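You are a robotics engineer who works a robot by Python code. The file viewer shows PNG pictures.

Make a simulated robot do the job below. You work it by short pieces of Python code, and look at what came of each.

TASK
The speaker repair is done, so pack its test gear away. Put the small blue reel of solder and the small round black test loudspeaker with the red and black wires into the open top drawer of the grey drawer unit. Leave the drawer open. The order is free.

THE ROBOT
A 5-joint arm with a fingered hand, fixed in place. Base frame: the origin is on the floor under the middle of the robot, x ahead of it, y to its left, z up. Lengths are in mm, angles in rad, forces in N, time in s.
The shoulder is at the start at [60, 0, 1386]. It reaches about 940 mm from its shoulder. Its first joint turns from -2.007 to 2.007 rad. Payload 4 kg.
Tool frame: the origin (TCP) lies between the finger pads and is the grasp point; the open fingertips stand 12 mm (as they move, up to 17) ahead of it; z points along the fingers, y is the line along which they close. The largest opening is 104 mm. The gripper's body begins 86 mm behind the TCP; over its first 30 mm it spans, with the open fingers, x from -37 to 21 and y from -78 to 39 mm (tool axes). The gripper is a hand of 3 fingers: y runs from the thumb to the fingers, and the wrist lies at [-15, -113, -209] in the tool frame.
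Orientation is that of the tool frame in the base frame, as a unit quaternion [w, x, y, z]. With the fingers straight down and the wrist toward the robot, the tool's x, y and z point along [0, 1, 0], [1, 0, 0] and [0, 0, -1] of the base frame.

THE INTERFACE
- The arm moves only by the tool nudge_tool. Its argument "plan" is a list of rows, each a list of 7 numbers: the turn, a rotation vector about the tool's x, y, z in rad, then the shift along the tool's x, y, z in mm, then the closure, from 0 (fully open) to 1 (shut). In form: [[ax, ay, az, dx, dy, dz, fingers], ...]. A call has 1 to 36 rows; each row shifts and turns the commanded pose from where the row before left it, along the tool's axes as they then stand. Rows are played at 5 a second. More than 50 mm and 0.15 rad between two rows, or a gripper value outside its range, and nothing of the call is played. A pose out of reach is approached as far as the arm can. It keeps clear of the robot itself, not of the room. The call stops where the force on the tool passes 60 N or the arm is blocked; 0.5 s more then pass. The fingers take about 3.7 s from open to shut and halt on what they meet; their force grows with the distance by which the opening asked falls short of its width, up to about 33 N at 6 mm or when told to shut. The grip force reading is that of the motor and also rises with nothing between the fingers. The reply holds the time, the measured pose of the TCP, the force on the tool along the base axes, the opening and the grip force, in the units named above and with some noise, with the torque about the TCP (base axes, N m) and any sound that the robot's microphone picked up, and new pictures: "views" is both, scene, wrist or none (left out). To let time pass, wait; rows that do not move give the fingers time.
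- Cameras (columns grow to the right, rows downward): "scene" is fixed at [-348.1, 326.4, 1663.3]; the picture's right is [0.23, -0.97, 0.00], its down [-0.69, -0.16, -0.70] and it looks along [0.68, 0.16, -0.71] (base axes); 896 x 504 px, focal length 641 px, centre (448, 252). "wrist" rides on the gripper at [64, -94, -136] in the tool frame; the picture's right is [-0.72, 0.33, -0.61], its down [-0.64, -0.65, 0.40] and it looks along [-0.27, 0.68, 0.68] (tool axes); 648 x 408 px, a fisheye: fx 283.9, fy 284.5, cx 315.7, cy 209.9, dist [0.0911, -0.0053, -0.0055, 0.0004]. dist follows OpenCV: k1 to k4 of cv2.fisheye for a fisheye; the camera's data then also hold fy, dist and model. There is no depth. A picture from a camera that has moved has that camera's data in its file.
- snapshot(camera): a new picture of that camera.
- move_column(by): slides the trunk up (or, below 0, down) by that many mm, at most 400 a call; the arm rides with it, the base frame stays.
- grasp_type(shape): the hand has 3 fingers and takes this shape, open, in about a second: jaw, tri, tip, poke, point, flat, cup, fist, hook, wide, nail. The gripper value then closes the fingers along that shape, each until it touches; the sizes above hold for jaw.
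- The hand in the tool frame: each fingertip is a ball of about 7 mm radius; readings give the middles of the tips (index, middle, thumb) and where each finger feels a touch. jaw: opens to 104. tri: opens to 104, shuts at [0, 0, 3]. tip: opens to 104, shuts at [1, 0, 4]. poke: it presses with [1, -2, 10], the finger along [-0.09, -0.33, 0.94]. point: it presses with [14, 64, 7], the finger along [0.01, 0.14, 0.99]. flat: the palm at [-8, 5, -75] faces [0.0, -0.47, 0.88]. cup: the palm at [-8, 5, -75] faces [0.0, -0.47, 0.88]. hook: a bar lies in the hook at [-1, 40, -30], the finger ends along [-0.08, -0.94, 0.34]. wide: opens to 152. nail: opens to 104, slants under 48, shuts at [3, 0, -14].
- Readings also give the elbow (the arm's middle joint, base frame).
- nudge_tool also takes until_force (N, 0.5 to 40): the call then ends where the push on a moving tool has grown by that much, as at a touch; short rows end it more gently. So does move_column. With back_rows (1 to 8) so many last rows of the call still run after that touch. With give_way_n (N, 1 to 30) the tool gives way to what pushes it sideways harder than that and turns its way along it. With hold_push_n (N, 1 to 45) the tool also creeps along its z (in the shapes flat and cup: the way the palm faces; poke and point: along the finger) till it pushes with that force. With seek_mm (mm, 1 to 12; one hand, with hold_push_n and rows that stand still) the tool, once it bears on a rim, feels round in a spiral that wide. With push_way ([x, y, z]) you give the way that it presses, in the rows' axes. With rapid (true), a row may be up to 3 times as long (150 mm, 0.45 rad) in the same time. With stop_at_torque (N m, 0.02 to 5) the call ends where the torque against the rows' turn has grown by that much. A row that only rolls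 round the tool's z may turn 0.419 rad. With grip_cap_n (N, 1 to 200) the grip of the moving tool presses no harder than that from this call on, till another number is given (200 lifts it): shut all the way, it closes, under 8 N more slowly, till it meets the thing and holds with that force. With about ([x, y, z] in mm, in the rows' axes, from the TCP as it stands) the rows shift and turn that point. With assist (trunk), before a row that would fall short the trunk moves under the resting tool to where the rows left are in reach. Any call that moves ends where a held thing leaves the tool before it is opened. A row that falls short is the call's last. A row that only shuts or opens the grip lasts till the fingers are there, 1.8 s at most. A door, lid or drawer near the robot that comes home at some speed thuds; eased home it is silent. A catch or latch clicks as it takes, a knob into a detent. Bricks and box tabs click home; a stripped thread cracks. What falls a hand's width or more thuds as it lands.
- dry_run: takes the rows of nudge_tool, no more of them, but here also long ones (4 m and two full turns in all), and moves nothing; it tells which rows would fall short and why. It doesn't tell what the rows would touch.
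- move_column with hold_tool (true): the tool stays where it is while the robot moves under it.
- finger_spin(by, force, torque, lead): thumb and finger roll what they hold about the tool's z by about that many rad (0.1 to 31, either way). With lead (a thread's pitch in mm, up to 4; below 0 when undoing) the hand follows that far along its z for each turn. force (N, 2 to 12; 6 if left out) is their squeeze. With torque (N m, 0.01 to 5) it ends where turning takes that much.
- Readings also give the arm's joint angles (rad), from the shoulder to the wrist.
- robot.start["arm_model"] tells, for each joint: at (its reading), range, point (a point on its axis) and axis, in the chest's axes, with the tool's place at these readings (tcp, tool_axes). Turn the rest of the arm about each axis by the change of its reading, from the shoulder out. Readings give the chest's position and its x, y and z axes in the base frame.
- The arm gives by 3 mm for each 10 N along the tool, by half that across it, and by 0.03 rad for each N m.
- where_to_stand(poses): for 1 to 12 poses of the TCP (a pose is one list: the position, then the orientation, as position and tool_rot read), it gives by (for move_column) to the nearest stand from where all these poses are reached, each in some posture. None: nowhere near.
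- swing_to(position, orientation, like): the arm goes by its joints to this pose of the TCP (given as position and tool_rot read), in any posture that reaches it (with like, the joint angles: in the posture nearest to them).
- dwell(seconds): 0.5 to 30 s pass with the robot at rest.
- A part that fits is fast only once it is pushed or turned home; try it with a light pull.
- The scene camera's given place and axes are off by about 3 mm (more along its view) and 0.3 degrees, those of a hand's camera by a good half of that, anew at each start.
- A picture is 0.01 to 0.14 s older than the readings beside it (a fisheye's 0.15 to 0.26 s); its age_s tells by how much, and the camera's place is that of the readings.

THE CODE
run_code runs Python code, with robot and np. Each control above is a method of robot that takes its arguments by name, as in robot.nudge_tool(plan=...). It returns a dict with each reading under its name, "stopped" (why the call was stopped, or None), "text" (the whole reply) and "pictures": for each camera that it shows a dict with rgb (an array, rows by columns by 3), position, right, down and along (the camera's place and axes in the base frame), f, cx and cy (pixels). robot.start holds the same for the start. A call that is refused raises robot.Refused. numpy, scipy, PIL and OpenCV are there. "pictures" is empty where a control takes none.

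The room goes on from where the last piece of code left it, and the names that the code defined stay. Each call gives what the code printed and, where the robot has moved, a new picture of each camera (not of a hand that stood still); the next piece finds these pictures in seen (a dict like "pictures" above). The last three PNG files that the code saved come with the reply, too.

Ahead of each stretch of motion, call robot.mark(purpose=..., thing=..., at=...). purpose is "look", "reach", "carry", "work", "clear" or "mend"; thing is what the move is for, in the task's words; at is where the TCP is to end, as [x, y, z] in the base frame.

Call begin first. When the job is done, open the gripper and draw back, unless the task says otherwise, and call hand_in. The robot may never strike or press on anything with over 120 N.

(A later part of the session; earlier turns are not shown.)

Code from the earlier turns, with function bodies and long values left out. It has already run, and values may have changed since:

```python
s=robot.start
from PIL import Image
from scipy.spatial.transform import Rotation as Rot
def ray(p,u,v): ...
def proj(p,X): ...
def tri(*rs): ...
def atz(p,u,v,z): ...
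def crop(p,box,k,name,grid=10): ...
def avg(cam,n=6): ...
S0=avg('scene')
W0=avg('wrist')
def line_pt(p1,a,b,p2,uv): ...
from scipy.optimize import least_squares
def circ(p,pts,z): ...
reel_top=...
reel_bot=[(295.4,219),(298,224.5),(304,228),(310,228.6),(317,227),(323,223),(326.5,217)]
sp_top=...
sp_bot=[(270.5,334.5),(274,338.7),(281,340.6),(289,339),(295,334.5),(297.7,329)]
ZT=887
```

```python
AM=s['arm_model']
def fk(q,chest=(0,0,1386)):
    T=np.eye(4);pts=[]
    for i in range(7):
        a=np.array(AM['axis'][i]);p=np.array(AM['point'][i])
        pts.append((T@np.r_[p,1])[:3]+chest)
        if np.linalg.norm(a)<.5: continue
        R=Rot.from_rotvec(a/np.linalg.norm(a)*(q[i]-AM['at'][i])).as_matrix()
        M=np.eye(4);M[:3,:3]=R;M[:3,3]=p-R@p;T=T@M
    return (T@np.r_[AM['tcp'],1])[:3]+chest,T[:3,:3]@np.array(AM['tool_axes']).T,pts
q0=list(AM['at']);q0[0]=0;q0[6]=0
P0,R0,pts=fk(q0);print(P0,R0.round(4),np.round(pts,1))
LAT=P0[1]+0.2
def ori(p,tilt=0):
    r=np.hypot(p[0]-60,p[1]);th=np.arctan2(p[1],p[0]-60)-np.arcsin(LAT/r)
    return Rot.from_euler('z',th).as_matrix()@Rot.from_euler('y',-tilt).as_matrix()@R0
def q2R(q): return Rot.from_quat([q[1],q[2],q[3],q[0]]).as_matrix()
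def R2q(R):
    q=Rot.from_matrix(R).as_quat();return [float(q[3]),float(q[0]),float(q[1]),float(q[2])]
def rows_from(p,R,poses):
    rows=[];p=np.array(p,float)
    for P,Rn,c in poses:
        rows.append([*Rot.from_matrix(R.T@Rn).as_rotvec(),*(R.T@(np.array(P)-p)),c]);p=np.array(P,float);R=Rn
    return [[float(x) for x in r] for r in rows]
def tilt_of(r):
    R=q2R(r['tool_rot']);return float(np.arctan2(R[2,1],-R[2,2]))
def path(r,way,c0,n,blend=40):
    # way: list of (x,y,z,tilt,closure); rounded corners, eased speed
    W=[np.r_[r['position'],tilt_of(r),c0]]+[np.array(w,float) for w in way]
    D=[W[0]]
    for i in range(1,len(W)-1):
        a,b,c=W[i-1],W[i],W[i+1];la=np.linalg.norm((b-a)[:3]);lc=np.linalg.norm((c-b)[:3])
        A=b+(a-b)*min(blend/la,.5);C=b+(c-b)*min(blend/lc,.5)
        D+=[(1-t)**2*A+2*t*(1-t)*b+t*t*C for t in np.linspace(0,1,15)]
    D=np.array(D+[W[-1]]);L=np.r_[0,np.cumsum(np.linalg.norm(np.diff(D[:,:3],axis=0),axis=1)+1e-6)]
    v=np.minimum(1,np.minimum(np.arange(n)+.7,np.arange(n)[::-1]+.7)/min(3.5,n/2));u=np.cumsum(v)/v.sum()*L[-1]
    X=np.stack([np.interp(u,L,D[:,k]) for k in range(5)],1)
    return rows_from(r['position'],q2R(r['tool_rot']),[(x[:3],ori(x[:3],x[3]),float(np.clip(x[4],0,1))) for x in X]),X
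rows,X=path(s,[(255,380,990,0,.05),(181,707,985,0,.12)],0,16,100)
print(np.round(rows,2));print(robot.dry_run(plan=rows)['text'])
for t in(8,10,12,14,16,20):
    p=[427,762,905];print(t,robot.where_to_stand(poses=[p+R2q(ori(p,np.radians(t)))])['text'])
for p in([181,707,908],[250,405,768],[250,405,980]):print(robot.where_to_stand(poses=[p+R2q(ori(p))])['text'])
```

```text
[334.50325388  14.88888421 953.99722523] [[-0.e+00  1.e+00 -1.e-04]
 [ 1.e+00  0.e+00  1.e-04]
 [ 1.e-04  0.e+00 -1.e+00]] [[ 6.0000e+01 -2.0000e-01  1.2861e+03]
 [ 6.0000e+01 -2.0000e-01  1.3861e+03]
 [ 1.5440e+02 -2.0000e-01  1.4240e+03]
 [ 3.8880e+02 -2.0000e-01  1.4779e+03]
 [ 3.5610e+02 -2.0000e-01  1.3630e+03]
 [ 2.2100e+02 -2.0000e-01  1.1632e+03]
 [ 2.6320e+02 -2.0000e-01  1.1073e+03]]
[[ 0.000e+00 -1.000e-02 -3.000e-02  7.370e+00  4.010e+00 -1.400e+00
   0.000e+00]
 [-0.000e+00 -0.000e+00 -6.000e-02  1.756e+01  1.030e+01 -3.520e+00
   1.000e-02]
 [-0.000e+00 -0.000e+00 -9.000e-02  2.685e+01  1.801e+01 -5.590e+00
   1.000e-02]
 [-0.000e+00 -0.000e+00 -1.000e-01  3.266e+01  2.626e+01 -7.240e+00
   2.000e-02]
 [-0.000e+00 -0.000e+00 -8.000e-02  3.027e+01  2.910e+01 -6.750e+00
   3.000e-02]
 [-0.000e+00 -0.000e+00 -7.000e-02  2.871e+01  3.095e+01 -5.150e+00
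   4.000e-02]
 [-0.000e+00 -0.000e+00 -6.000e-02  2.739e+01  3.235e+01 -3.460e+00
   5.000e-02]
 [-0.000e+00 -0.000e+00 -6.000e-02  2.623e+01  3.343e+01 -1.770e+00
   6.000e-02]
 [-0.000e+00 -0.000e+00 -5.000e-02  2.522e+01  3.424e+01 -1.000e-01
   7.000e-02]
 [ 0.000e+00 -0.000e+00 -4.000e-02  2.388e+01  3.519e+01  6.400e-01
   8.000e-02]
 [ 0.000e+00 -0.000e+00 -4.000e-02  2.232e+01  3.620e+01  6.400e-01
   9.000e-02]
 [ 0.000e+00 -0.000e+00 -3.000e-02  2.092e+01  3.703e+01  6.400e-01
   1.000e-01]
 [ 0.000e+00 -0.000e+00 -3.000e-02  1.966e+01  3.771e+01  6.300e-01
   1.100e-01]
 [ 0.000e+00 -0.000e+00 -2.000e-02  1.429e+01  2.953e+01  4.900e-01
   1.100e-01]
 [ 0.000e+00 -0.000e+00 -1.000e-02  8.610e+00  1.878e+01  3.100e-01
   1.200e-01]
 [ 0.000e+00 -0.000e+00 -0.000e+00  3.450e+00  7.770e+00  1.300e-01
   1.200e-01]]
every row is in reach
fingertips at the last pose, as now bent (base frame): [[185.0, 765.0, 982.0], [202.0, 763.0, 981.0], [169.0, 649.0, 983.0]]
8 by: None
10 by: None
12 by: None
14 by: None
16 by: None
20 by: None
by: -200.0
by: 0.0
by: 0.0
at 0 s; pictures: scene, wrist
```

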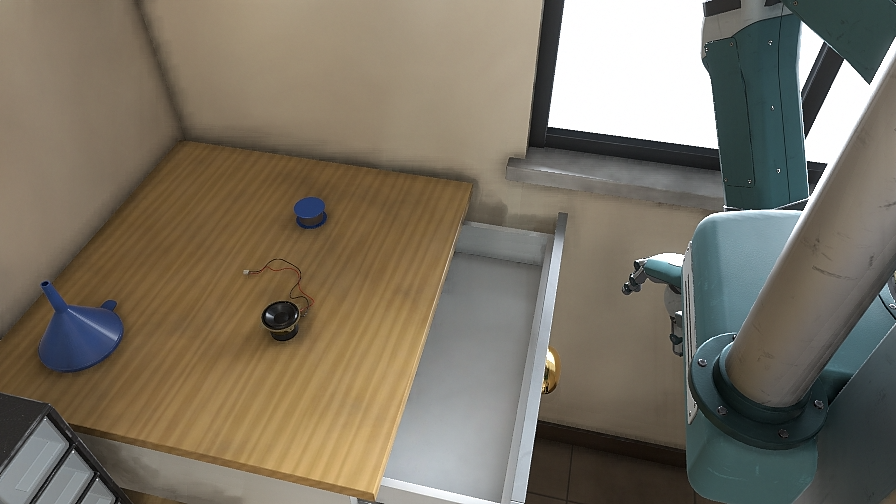

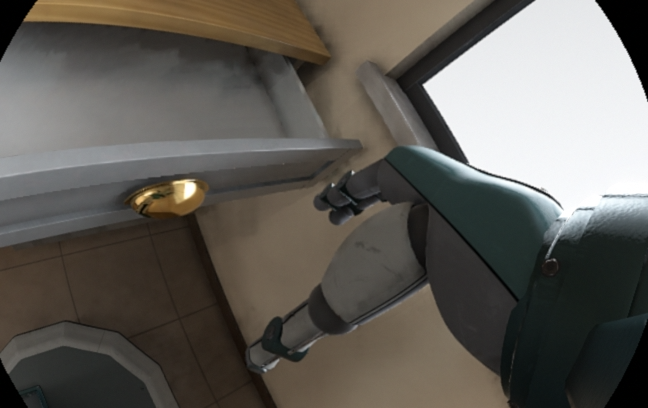

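```python
np.set_printoptions(suppress=True)
for t in(22,25,28,30,35,40,45,53):
    p=[427,762,905];print(t,robot.where_to_stand(poses=[p+R2q(ori(p,np.radians(t)))])['text'])
for t in(0,10,12,14,16,20,25,30):
    p=[427,762,905]
    rows=rows_from(s['position'],q2R(s['tool_rot']),[([300,450,990],ori([300,450,990]),0),(p,ori(p,np.radians(t)),0)])
    print(t,robot.dry_run(plan=rows)['text'])
for p in([181,707,908],[181,707,985]):
    rows=rows_from(s['position'],q2R(s['tool_rot']),[([300,450,990],ori([300,450,990]),0),(p,ori(p),0)])
    print(robot.dry_run(plan=rows)['text'])
```

```text
22 by: -300.0
25 by: -300.0
28 by: -300.0
30 by: -300.0
35 by: -300.0
40 by: -400.0
45 by: -400.0
53 by: -400.0
0 would fall short: row 1, 2 (row 1: the arm can't take that pose from this posture; short by 250.0 mm and 0.384 rad; no clear posture reaches the last pose from here; with assist the robot looks for a place from which the rows are in reach)
fingertips at the last pose, as now bent (base frame): [[447.0, 817.0, 902.0], [463.0, 810.0, 901.0], [400.0, 710.0, 903.0]]
10 would fall short: row 1, 2 (row 1: the arm can't take that pose from this posture; short by 250.0 mm and 0.384 rad; the last pose is in reach with the trunk moved by -250.0 mm; with assist the robot looks for a place from which the rows are in reach)
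fingertips at the last pose, as now bent (base frame): [[447.0, 816.0, 912.0], [463.0, 810.0, 911.0], [401.0, 711.0, 893.0]]
12 would fall short: row 1, 2 (row 1: the arm can't take that pose from this posture; short by 250.0 mm and 0.384 rad; the last pose is in reach with the trunk moved by -200.0 mm; with assist the robot looks for a place from which the rows are in reach)
fingertips at the last pose, as now bent (base frame): [[447.0, 816.0, 914.0], [463.0, 810.0, 913.0], [401.0, 711.0, 891.0]]
14 would fall short: row 1, 2 (row 1: the arm can't take that pose from this posture; short by 250.0 mm and 0.384 rad; the last pose is in reach with the trunk moved by -200.0 mm; with assist the robot looks for a place from which the rows are in reach)
fingertips at the last pose, as now bent (base frame): [[447.0, 816.0, 916.0], [463.0, 809.0, 915.0], [401.0, 712.0, 889.0]]
16 would fall short: row 1, 2 (row 1: the arm can't take that pose from this posture; short by 250.0 mm and 0.384 rad; the last pose is in reach with the trunk moved by -150.0 mm; with assist the robot looks for a place from which the rows are in reach)
fingertips at the last pose, as now bent (base frame): [[447.0, 815.0, 918.0], [462.0, 809.0, 917.0], [401.0, 712.0, 887.0]]
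20 would fall short: row 1, 2 (row 1: the arm can't take that pose from this posture; short by 250.0 mm and 0.384 rad; the last pose is in reach with the trunk moved by -150.0 mm; with assist the robot looks for a place from which the rows are in reach)
fingertips at the last pose, as now bent (base frame): [[446.0, 815.0, 922.0], [462.0, 808.0, 921.0], [402.0, 713.0, 883.0]]
25 would fall short: row 1, 2 (row 1: the arm can't take that pose from this posture; short by 250.0 mm and 0.384 rad; the last pose is in reach with the trunk moved by -100.0 mm; with assist the robot looks for a place from which the rows are in reach)
fingertips at the last pose, as now bent (base frame): [[445.0, 813.0, 927.0], [461.0, 807.0, 926.0], [403.0, 715.0, 878.0]]
30 would fall short: row 1, 2 (row 1: the arm can't take that pose from this posture; short by 250.0 mm and 0.384 rad; the last pose is in reach with the trunk moved by -100.0 mm; with assist the robot looks for a place from which the rows are in reach)
fingertips at the last pose, as now bent (base frame): [[444.0, 811.0, 931.0], [460.0, 805.0, 931.0], [404.0, 717.0, 874.0]]
would fall short: row 1 (row 1: the arm can't take that pose from this posture; short by 250.0 mm and 0.384 rad; another posture of the arm reaches the last pose; with assist the robot looks for a place from which the rows are in reach)
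fingertips at the last pose, as now bent (base frame): [[186.0, 765.0, 905.0], [202.0, 763.0, 904.0], [169.0, 649.0, 906.0]]
would fall short: row 1 (row 1: the arm can't take that pose from this posture; short by 250.0 mm and 0.384 rad; another posture of the arm reaches the last pose; with assist the robot looks for a place from which the rows are in reach)
fingertips at the last pose, as now bent (base frame): [[185.0, 765.0, 982.0], [202.0, 763.0, 981.0], [169.0, 649.0, 983.0]]
at 0 s; pictures: scene, wrist
```

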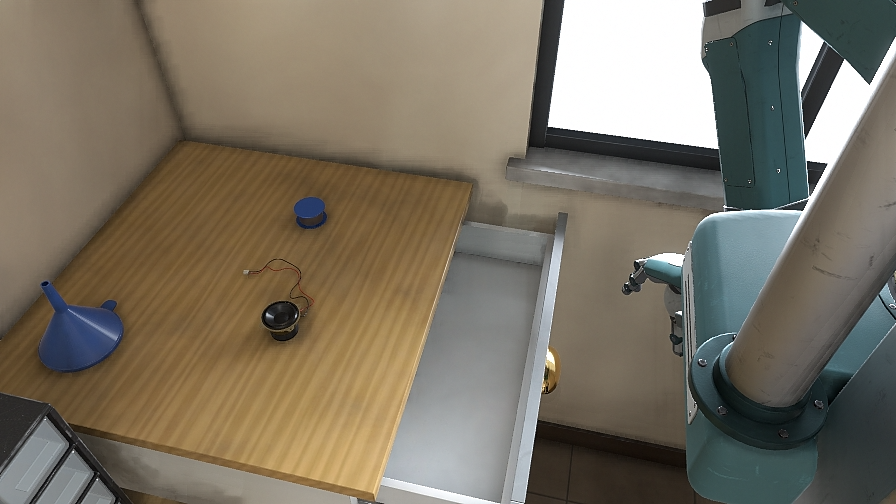

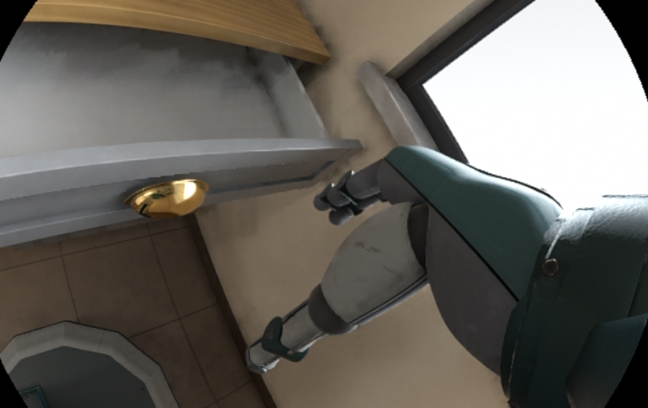

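```python
rows,X=path(s,[(255,380,985,0,.05),(186,680,990,0,.14),(181,707,965,0,.15)],0,17,60)
d=robot.dry_run(plan=rows)['text'];print(d)
assert d.startswith('every')
robot.mark(purpose='reach',thing='small round black test loudspeaker',at=[181,707,910])
r=robot.nudge_tool(plan=rows);print(r['text'])
S1=avg('scene');W1=avg('wrist')
crop(S1,(150,130,450,380),4,'a.png',20)
crop(W1,(100,100,450,400),4,'b.png',20)
```

```text
every row is in reach
fingertips at the last pose, as now bent (base frame): [[186.0, 766.0, 962.0], [203.0, 763.0, 961.0], [169.0, 650.0, 963.0]]
time: 3.9
position: [181.7, 708.3, 965.4]
tool_rot: [0.0, 0.096, 0.995, -0.001]
contact_force: [-0.8, 0.3, 1.0]
ft_torque: [-0.02, -0.04, 0.02]
width: 88.2
grip_force: 0.0
shape: jaw
fingertips: [[5.7, 50.7, 4.3], [-11.3, 51.6, 3.7], [-0.4, -51.8, 3.2]]
joint angles: [-1.379, 1.377, 0.0, 1.033, 0.0, 0.086, 0.002]
elbow: [123.5, 331.0, 1414.1]
joints allow a turn about the tool's z of: [0.0, 0.0]
trunk travel left (down, up): [-899.0, 91.0]
chest position: [-0.2, 0.4, 1387.2]
chest axes: [[1.0, 0.0, 0.0001], [0.0, 1.0, -0.0003], [-0.0001, 0.0003, 1.0]]
at 4 s; pictures: scene, wrist, a.png, b.png
```

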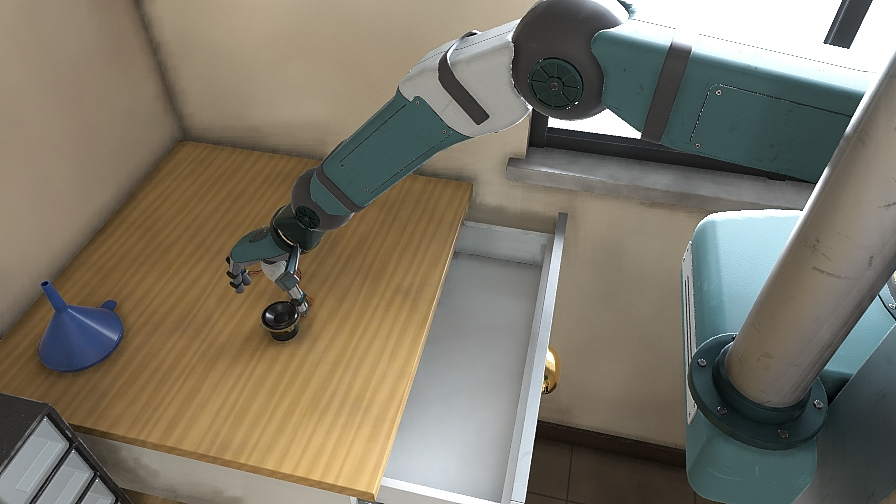

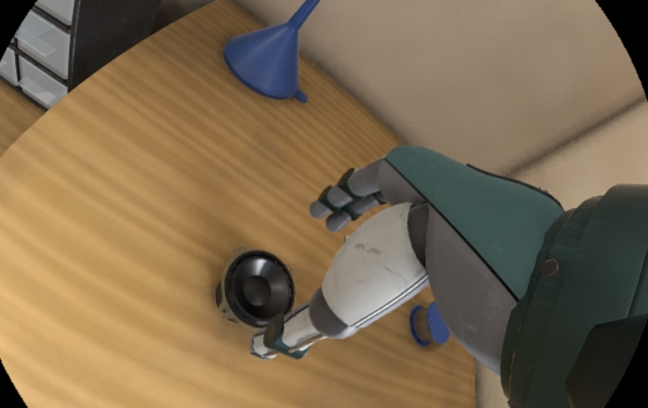

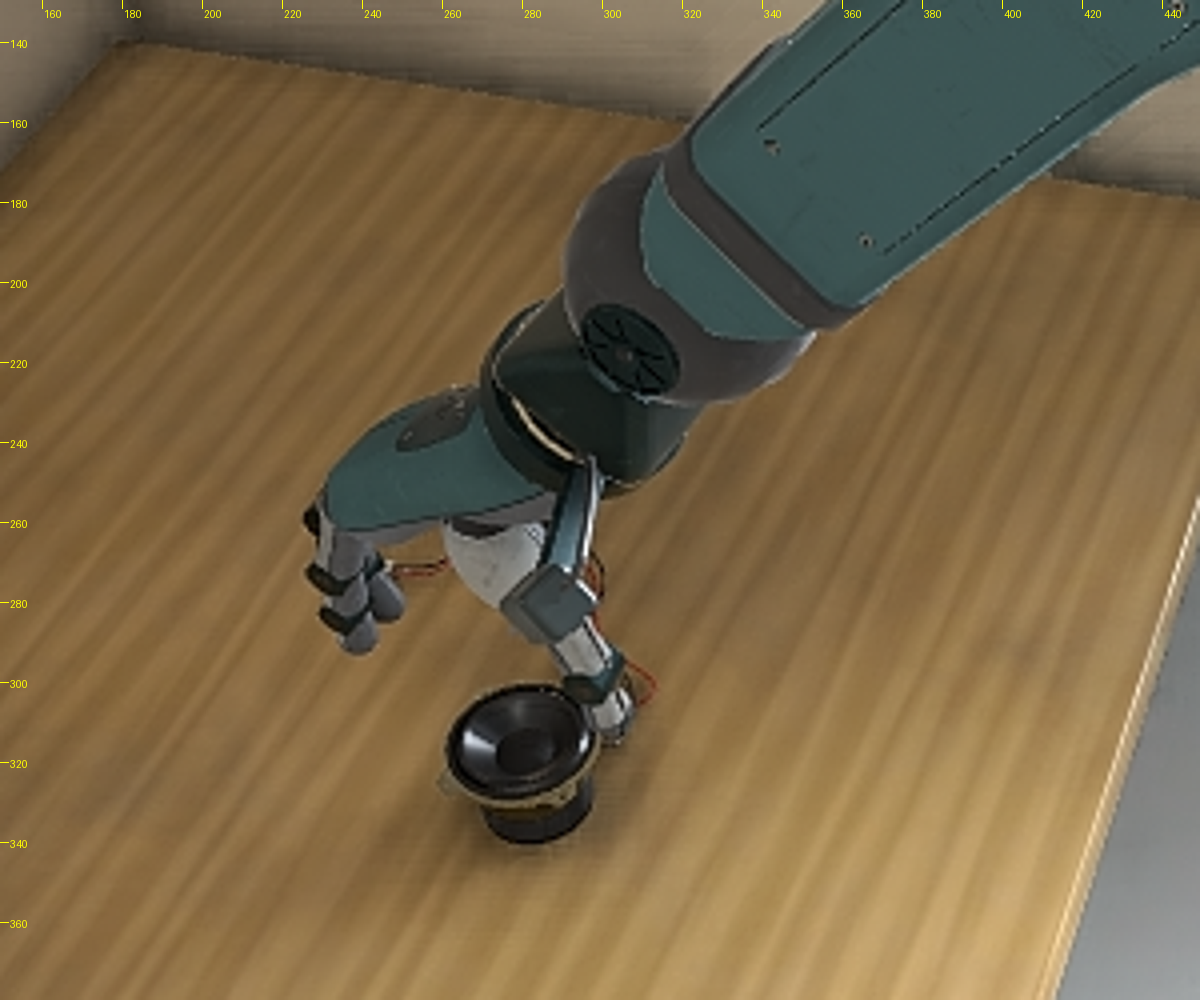

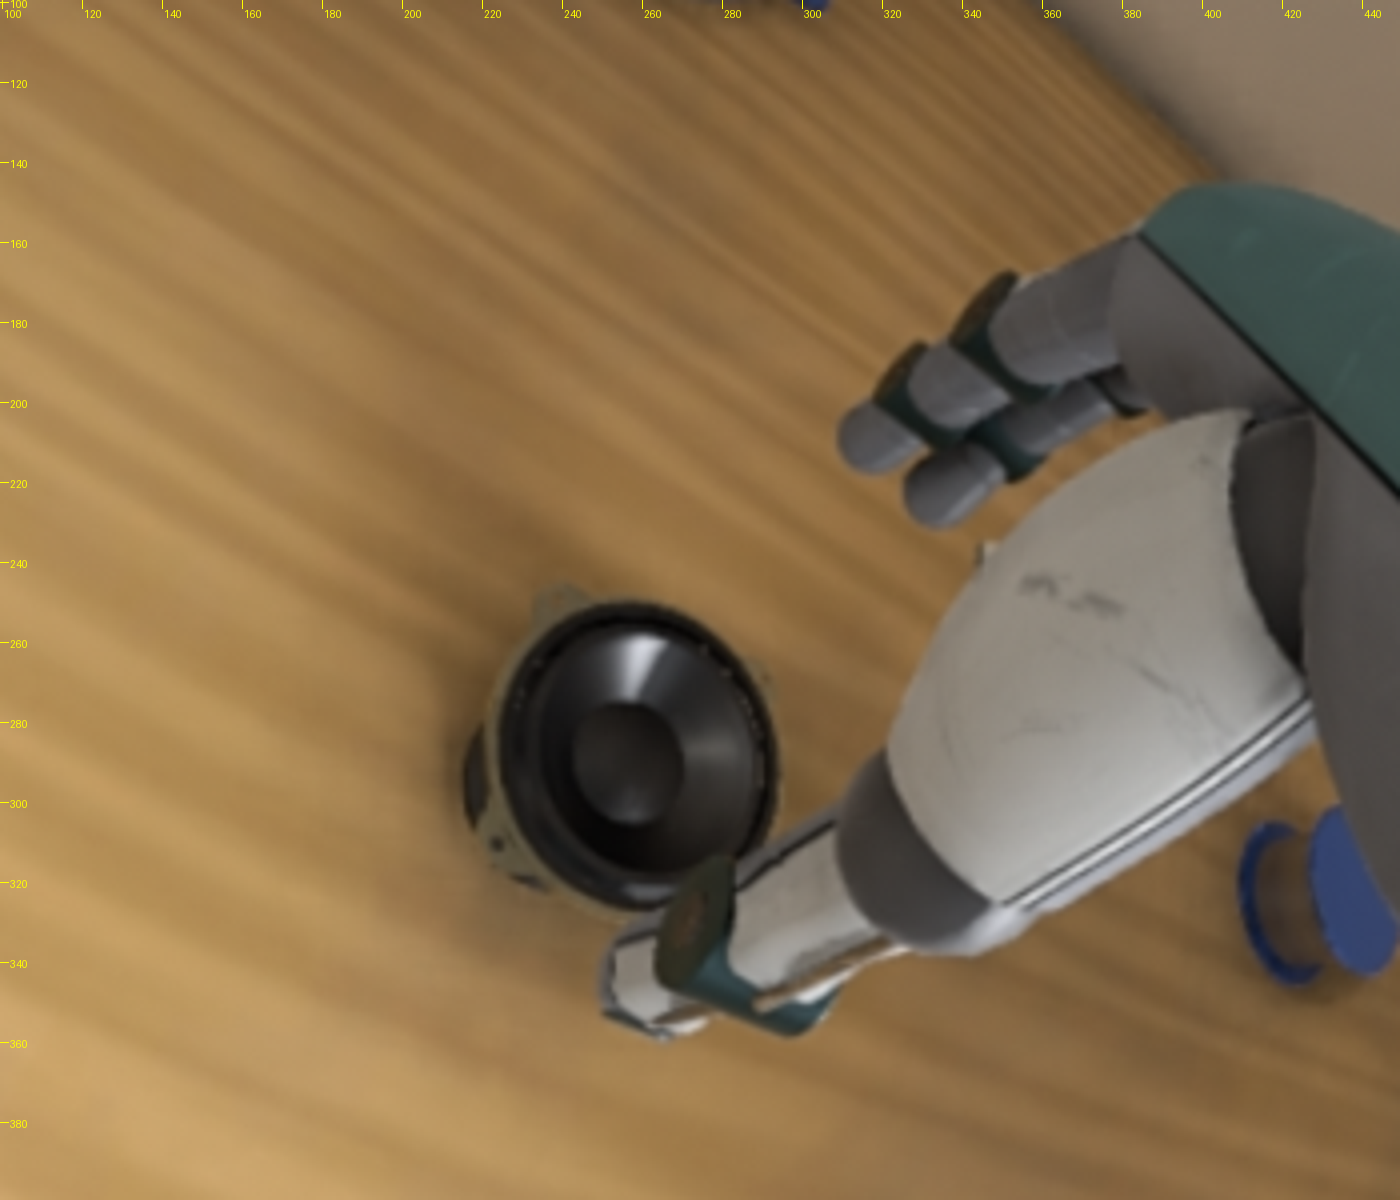

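```python
w_top=[(223.5,285),(228,267),(240,254),(257,249.5),(275,256),(288,271),(293.5,291),(291,307),(258,327),(242,321),(229,306)]
for z in(916,920,924,928): print(z,circ(W1,w_top,z),circ(S0,sp_top,z))
for uv in[(238,247),(289,267),(220,313)]: print('ear',atz(W1,*uv,918))
print('ear hole',tri(ray(S0,290,328.5),ray(W1,223.5,310.5)))
w_reel=[(218+200,305),(411,310),(409,321),(411,333),(417,342),(424,345.3)]
print('reel',circ(W1,w_reel,887))
print('plug',tri(ray(S0,243,271),ray(W1,345,237)))
def over(p,box,k,name,curves):
    from PIL import ImageDraw
    im=crop(p,box,k,None,20);d=ImageDraw.Draw(im)
    for C,col in curves:
        U=(proj(p,np.array(C))-box[:2]+.5)*k
        for u in U: d.ellipse([u[0]-1.5,u[1]-1.5,u[0]+1.5,u[1]+1.5],fill=col)
    im.save(name)
def ring(x,y,z,R,n=40): return [[x+R*np.cos(a),y+R*np.sin(a),z] for a in np.linspace(0,2*np.pi,n,endpoint=False)]
def tips(r): return (np.array(r['position'])+np.array(r['fingertips'])@q2R(r['tool_rot']).T).round(1)
cv=[(ring(181,707,922,29),'red'),(ring(181,707,887,21),'lime'),(tips(r),'cyan'),(ring(427,762,887,27.3),'lime'),(ring(427,762,915,27.3),'red')]
over(W1,(190,180,470,380),5,'a.png',cv);over(S1,(210,220,330,350),8,'b.png',cv)
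```

```text
916 (array([179., 703.,  29.]), np.float64(0.2)) (array([185.5, 709.9,  29.1]), np.float64(0.7))
920 (array([177.4, 701.4,  28.4]), np.float64(0.2)) (array([182.7, 707.8,  28.9]), np.float64(0.7))
924 (array([175.7, 699.8,  27.8]), np.float64(0.2)) (array([179.8, 705.7,  28.8]), np.float64(0.7))
928 (array([174. , 698.2,  27.2]), np.float64(0.2)) (array([177. , 703.7,  28.6]), np.float64(0.7))
ear [151.3 722.6 918. ]
ear [196.2 728.1 918. ]
ear [155.8 673.1 918. ]
ear hole (array([149.7, 671.9, 939.9]), [2.2, 2.2])
reel (array([425. , 754.1,  27.2]), np.float64(0.6))
plug (array([300.2, 841. , 856.5]), [2.7, 2.7])
at 4 s; pictures: a.png, b.png
```

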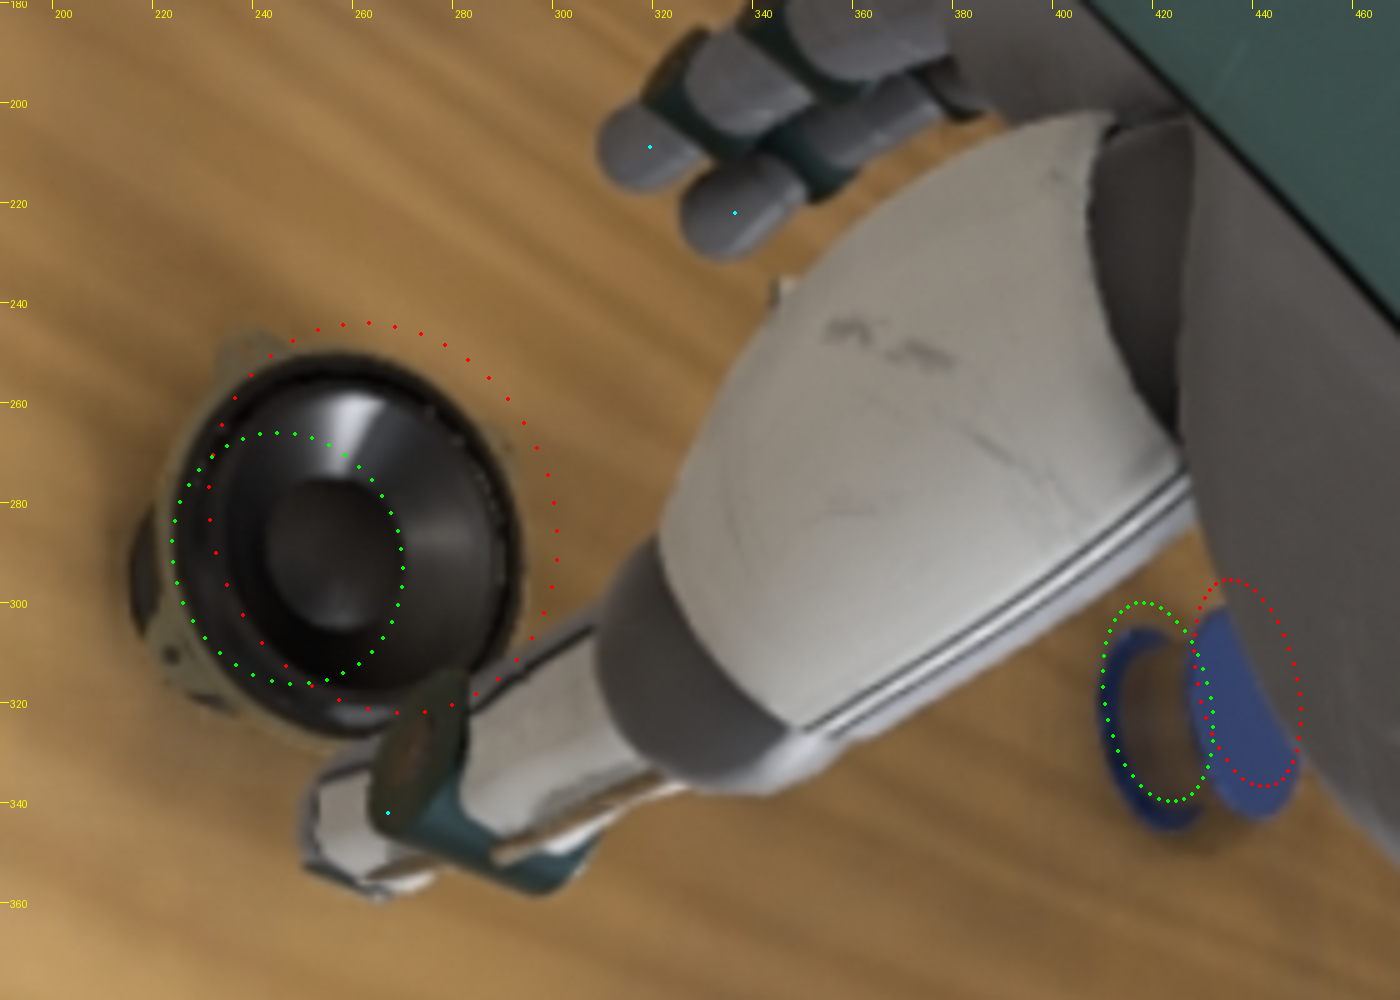

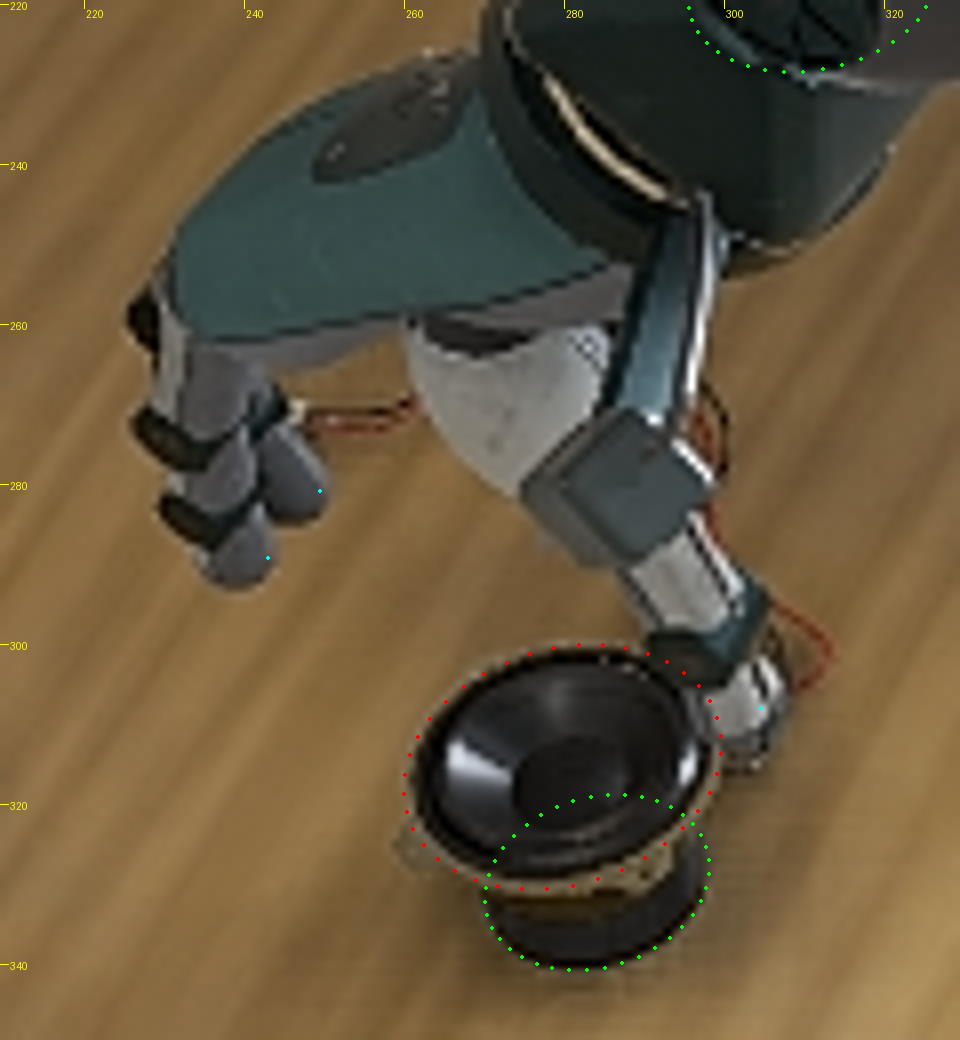

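```python
def adjS(p,a):
    R=Rot.from_rotvec(a[:3]).as_matrix();q=dict(p)
    for k in('right','down','along'):q[k]=R@p[k]
    q['position']=p['position']+a[3:6];return q
def adjW(p,a):
    B=np.stack([p['right'],p['down'],p['along']],1);return adjS(p,np.r_[B@a[:3],B@a[3:6]])
T1=tips(r)
def circres(p,pts,x,y,z,R):
    out=[]
    for q in pts:
        o,d=ray(p,*q);t=(z-o[2])/d[2];P=o+d*t
        out.append((np.hypot(P[0]-x,P[1]-y)-R)*p['f']/t)
    return out
def lineres(p,pts,A,B):
    o=p['position'];n=np.cross(np.array(A)-o,np.array(B)-o);n/=np.linalg.norm(n)
    return [ray(p,*q)[1]@n*p['f'] for q in pts]
def res(a):
    S=adjS(S0,a[:6]);Wa=adjW(W0,a[6:12]);Wb=adjW(W1,a[6:12])
    zt,xc,ye,yf,zf,xf,sx,sy,sh,sR,sr,rx,ry,rh,rR,sl=a[12:]
    o=list(a[:3]/.005)+list(a[3:6]/3)+list(a[6:9]/.003)+list(a[9:12]/1.8)+[sl/.004]
    o+=list((proj(S,T1[:2])-[(239,288.5),(246.3,280.7)]).ravel()/.8)
    o+=list((proj(Wb,T1[:2])-[(318,209),(334.3,222.3)]).ravel()/1.5)
    for P,us,uw in[((xc,ye+sl*300,zt),(472,183),(330.5,56.5)),((xf,yf+sl*300,zf),(567.5,212.6),(362.5,147.3))]:
        o+=list((proj(S,np.array(P))[0]-us)/.7)+list((proj(Wa,np.array(P))[0]-uw)/.8)
    A,B=(-20,ye-sl*300,zt),(580,ye+sl*300,zt)
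    o+=lineres(S,[(373.5,493)],A,B)+lineres(Wa,[(230,28),(290,44),(140,13)],A,B)
    A,B=(-20,yf-sl*300,zf),(580,yf+sl*300,zf)
    o+=lineres(S,[(524,500)],A,B)+lineres(Wa,[(230,151.5),(300,148.3),(0,177)],A,B)
    o+=circres(S,sp_top,sx,sy,zt+sh,sR+.5)+circres(S,sp_bot,sx,sy,zt,sr)+circres(Wb,w_top,sx,sy,zt+sh,sR)+circres(Wb,[(215,295),(217,285)],sx,sy,zt,sr)
    o+=circres(S,reel_top,rx,ry,zt+rh,rR)+circres(S,reel_bot,rx,ry,zt,rR)+circres(Wb,w_reel,rx,ry,zt,rR)
    return np.array(o)
f=least_squares(res,np.r_[np.zeros(12),887,588,498,313,857,583,181,707,35,29,21,427,762,28,27.3,0],x_scale='jac')
print(f.x[:12].round(4));print(dict(zip('zt,xc,ye,yf,zf,xf,sx,sy,sh,sR,sr,rx,ry,rh,rR,sl'.split(','),f.x[12:].round(2).tolist())));print(np.abs(f.fun).max())
CA=f.x[:12];Sc=adjS(S0,CA[:6]);ZT=f.x[12]
print('top',[atz(Sc,*q,ZT) for q in[(472,183),(373.5,493),(183,140),(0,342)]])
for z in(820,825):print('drawer rim',[atz(Sc,*q,z) for q in[(462,224),(547.5,237),(382,476),(500,502)]])
for z in(740,750):print('floor',[atz(Sc,*q,z) for q in[(455,251.5),(540,265)]])
for q in[(243,271),(277,258.5),(300,272),(313.5,301),(305,314)]:print(atz(Sc,*q,ZT+5),atz(Sc,*q,ZT+20))
Wc=adjW(W1,CA[6:])
for uv in[(238,247),(289,267),(220,313)]: print('ear',atz(Wc,*uv,915))
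print('ear hole',tri(ray(Sc,290,328.5),ray(Wc,223.5,310.5)))
crop(W1,(205,235,305,335),11,'a.png')
```

```text
[-0.0005  0.0028 -0.0048  0.7872 -1.3673 -0.4339  0.0003  0.0006  0.0016
  1.6841  0.0525 -0.372 ]
{'zt': 892.83, 'xc': 578.43, 'ye': 491.51, 'yf': 308.51, 'zf': 865.67, 'xf': 566.74, 'sx': 176.03, 'sy': 699.09, 'sh': 34.53, 'sR': 27.56, 'sr': 20.92, 'rx': 419.38, 'ry': 751.47, 'rh': 27.26, 'rR': 26.9, 'sl': 0.0}
1.2582051646844539
top [array([579.2, 492.1, 892.8]), array([-34.8, 491.2, 892.8]), array([ 582. , 1092.8,  892.8]), array([  60.2, 1099.9,  892.8])]
drawer rim [array([540.9, 502. , 820. ]), array([541.9, 337.2, 820. ]), array([ 20.3, 502.8, 820. ]), array([ 20.9, 338.9, 820. ])]
drawer rim [array([535.6, 501. , 825. ]), array([536.6, 337.1, 825. ]), array([ 18.1, 501.8, 825. ]), array([ 18.7, 338.8, 825. ])]
floor [array([542.3, 515.6, 740. ]), array([543.4, 343.4, 740. ])]
floor [array([532.7, 513.5, 750. ]), array([533.8, 343.2, 750. ])]
[269.3 809.5 897.8] [257.2 800.  912.8]
[308.1 767.1 897.8] [295.2 758.4 912.8]
[288.1 718.3 897.8] [275.6 710.5 912.8]
[235.1 674.3 897.8] [223.7 667.4 912.8]
[207.7 677.4 897.8] [196.9 670.5 912.8]
ear [153.6 725.  915. ]
ear [199.6 730.6 915. ]
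ear [158.2 674.4 915. ]
ear hole (array([155.5, 673.7, 928.9]), [0.4, 0.4])
at 4 s; pictures: a.png
```

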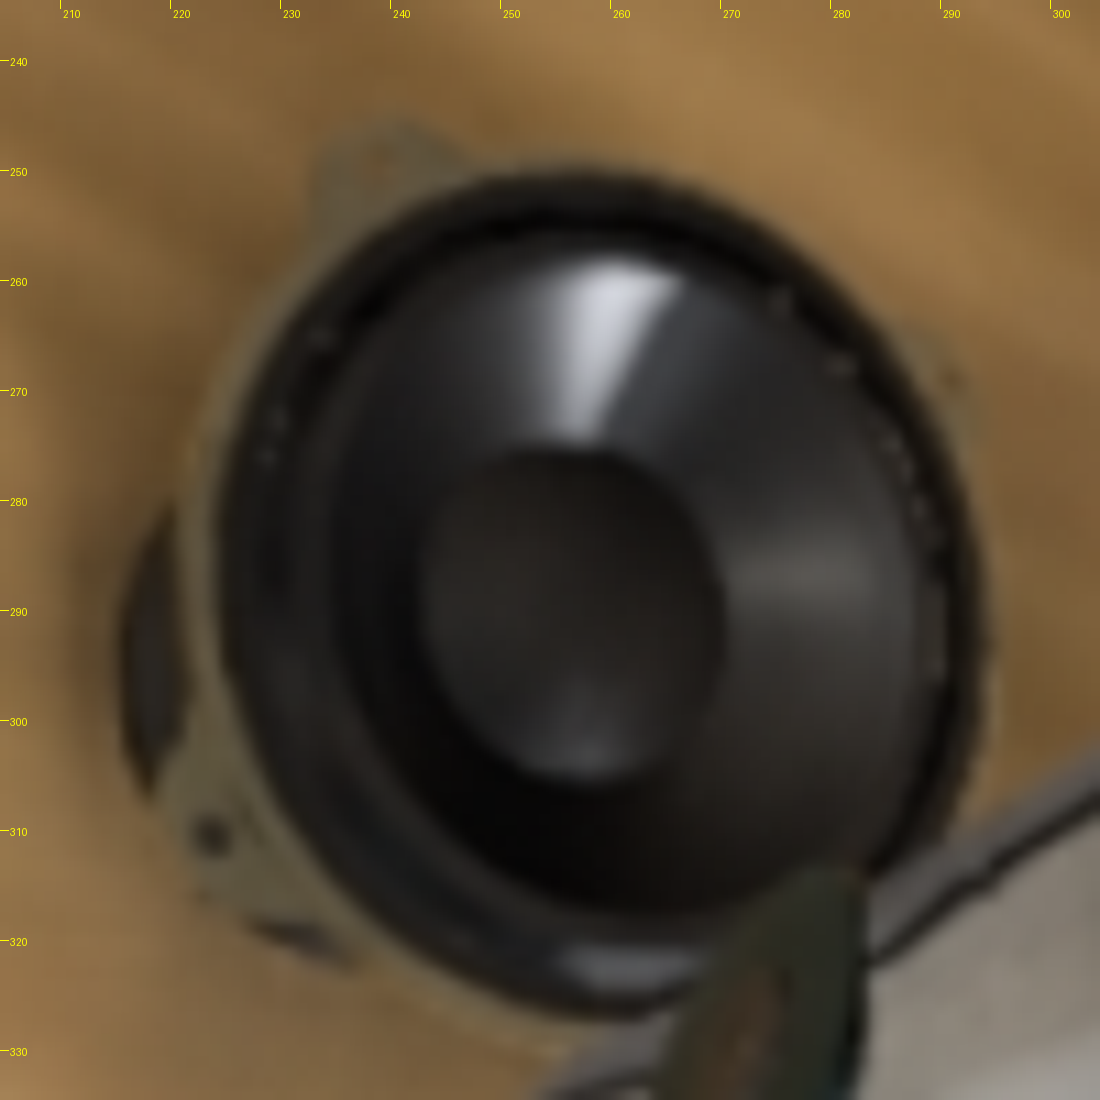

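```python
Rt=q2R(r['tool_rot']);Pt=np.array(r['position'])
def tool_at_x(p,uv,x):
    o,d=ray(p,*uv);o=Rt.T@(o-Pt);d=Rt.T@d;return (o+d*(x-o[0])/d[0]).round(1)
for n,us,uw,x in[('thumb tip',(302,310),(263,344),0),('thumb joint',(298,299),(284,338),0),('thumb knuckle',(286,284),(333,313),0),('idx tip',(239,288.5),(318,209),6),('idx dip',(235.5,283.5),(330,199),6),('idx pip',(233.5,273),(351,184),6)]:
    print(n,tool_at_x(Sc,us,x),tool_at_x(Wc,uw,x),(Rt.T@(tri(ray(Sc,*us),ray(Wc,*uw))[0]-Pt)).round(1))
crop(W1,(235,270,375,375),9,'a.png')
crop(S1,(215,225,325,325),10,'b.png')
```

```text
thumb tip [  0.  -51.5  10.1] [  0.  -53.3   2.5] [ -4.  -49.3  14.4]
thumb joint [  0.  -49.3 -13. ] [  0.  -51.  -16.7] [ -1.3 -49.2 -12.4]
thumb knuckle [  0.  -34.8 -37.8] [  0.  -42.1 -48.2] [ 27.7 -63.8 -83.4]
idx tip [ 6.  51.9  5.2] [ 6.  48.6  1.7] [ 3.9 54.3  7.7]
idx dip [ 6.  55.4 -4.1] [  6.   52.  -10.4] [ 5.6 55.2 -6. ]
idx pip [  6.   51.9 -28.1] [  6.   53.5 -31.3] [  9.3  47.  -35.1]
at 4 s; pictures: a.png, b.png
```

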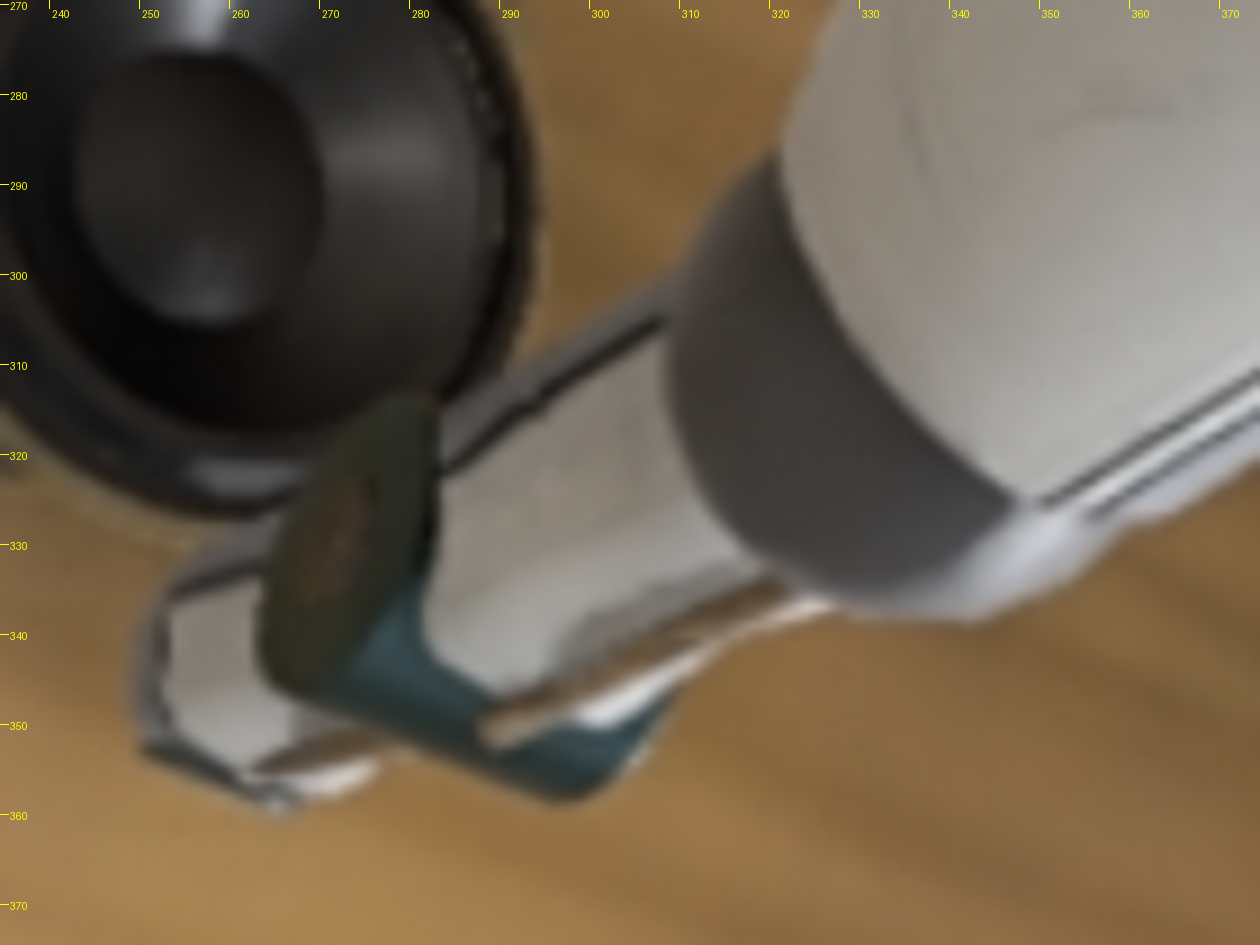

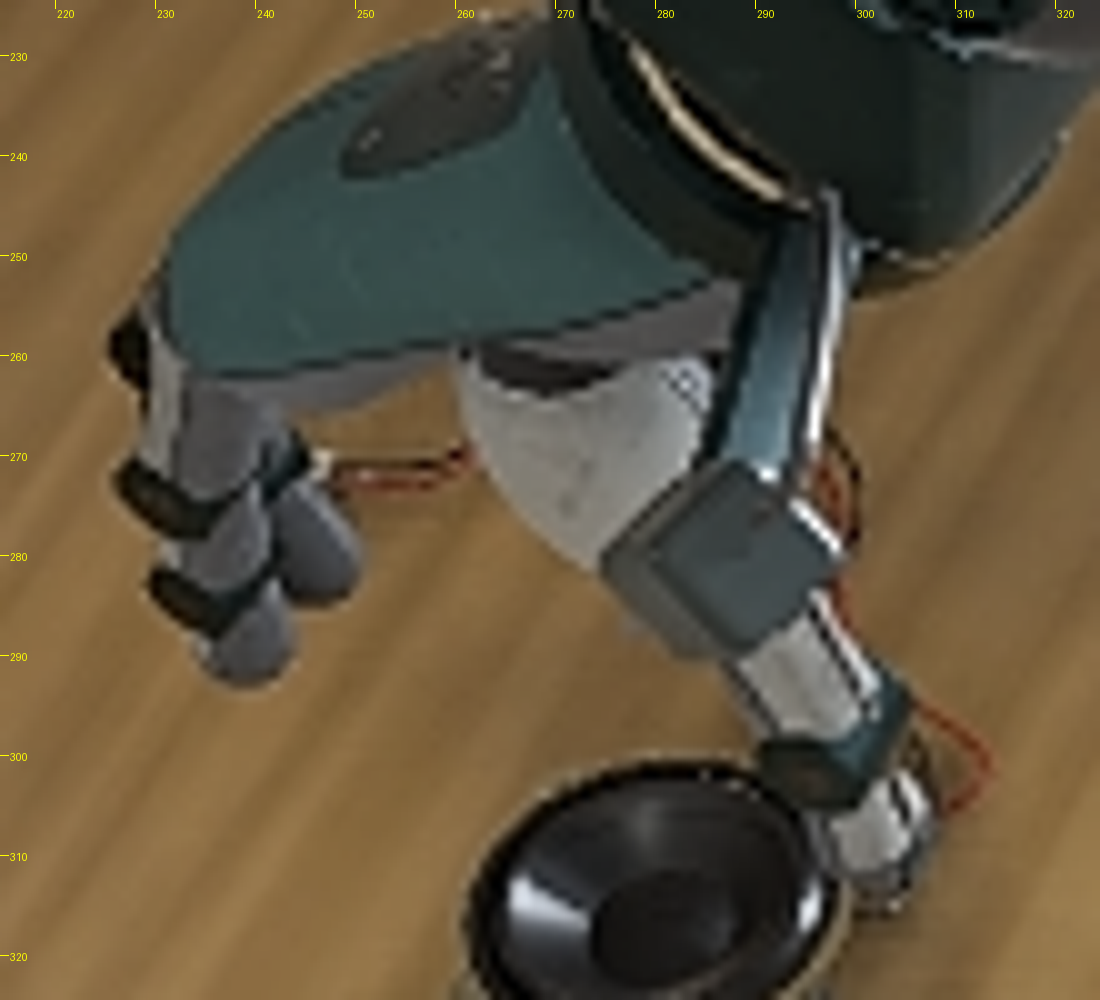

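```python
rows,X=path(r,[(174.5,699.3,945,0,.17),(174.5,699.3,917,0,.22)],.15,5,15)
rows+= [[0,0,0,0,0,0,.62],[0,0,0,0,0,0,.62],[0,0,0,0,0,0,.62]]
d=robot.dry_run(plan=rows)['text'];print(d);assert d.startswith('every')
robot.mark(purpose='reach',thing='small round black test loudspeaker',at=[174.5,699.3,917])
r=robot.nudge_tool(plan=rows,grip_cap_n=12);print(r['text'])
S2=avg('scene');W2=avg('wrist')
crop(S2,(215,235,345,355),8,'a.png')
crop(W2,(200,160,420,380),5,'b.png',20)
```

```text
every row is in reach
fingertips at the last pose, as now bent (base frame): [[177.0, 750.0, 912.0], [194.0, 748.0, 912.0], [164.0, 647.0, 913.0]]
time: 7.5
position: [173.9, 699.0, 915.8]
tool_rot: [0.0, 0.093, 0.996, -0.001]
contact_force: [0.4, -0.2, -0.9]
mean force: [-0.19, -0.23, -0.05]
ft_torque: [0.01, 0.03, 0.0]
width: 38.7
grip_force: 1.5
shape: jaw
fingertips: [[5.0, 26.2, 3.2], [-10.9, 26.1, 2.5], [-0.2, -29.4, 3.0]]
touch: [[6.0, 21.0, 1.5], -, [-0.3, -23.4, -3.7]]
joint angles: [-1.388, 1.489, 0.0, 0.967, 0.0, 0.04, 0.002]
elbow: [121.4, 336.3, 1377.9]
joints allow a turn about the tool's z of: [0.0, 0.0]
trunk travel left (down, up): [-899.0, 91.0]
chest position: [-0.1, 0.5, 1387.2]
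chest axes: [[1.0, 0.0, 0.0], [0.0, 1.0, -0.0004], [0.0, 0.0004, 1.0]]
at 8 s; pictures: scene, wrist, a.png, b.png
```

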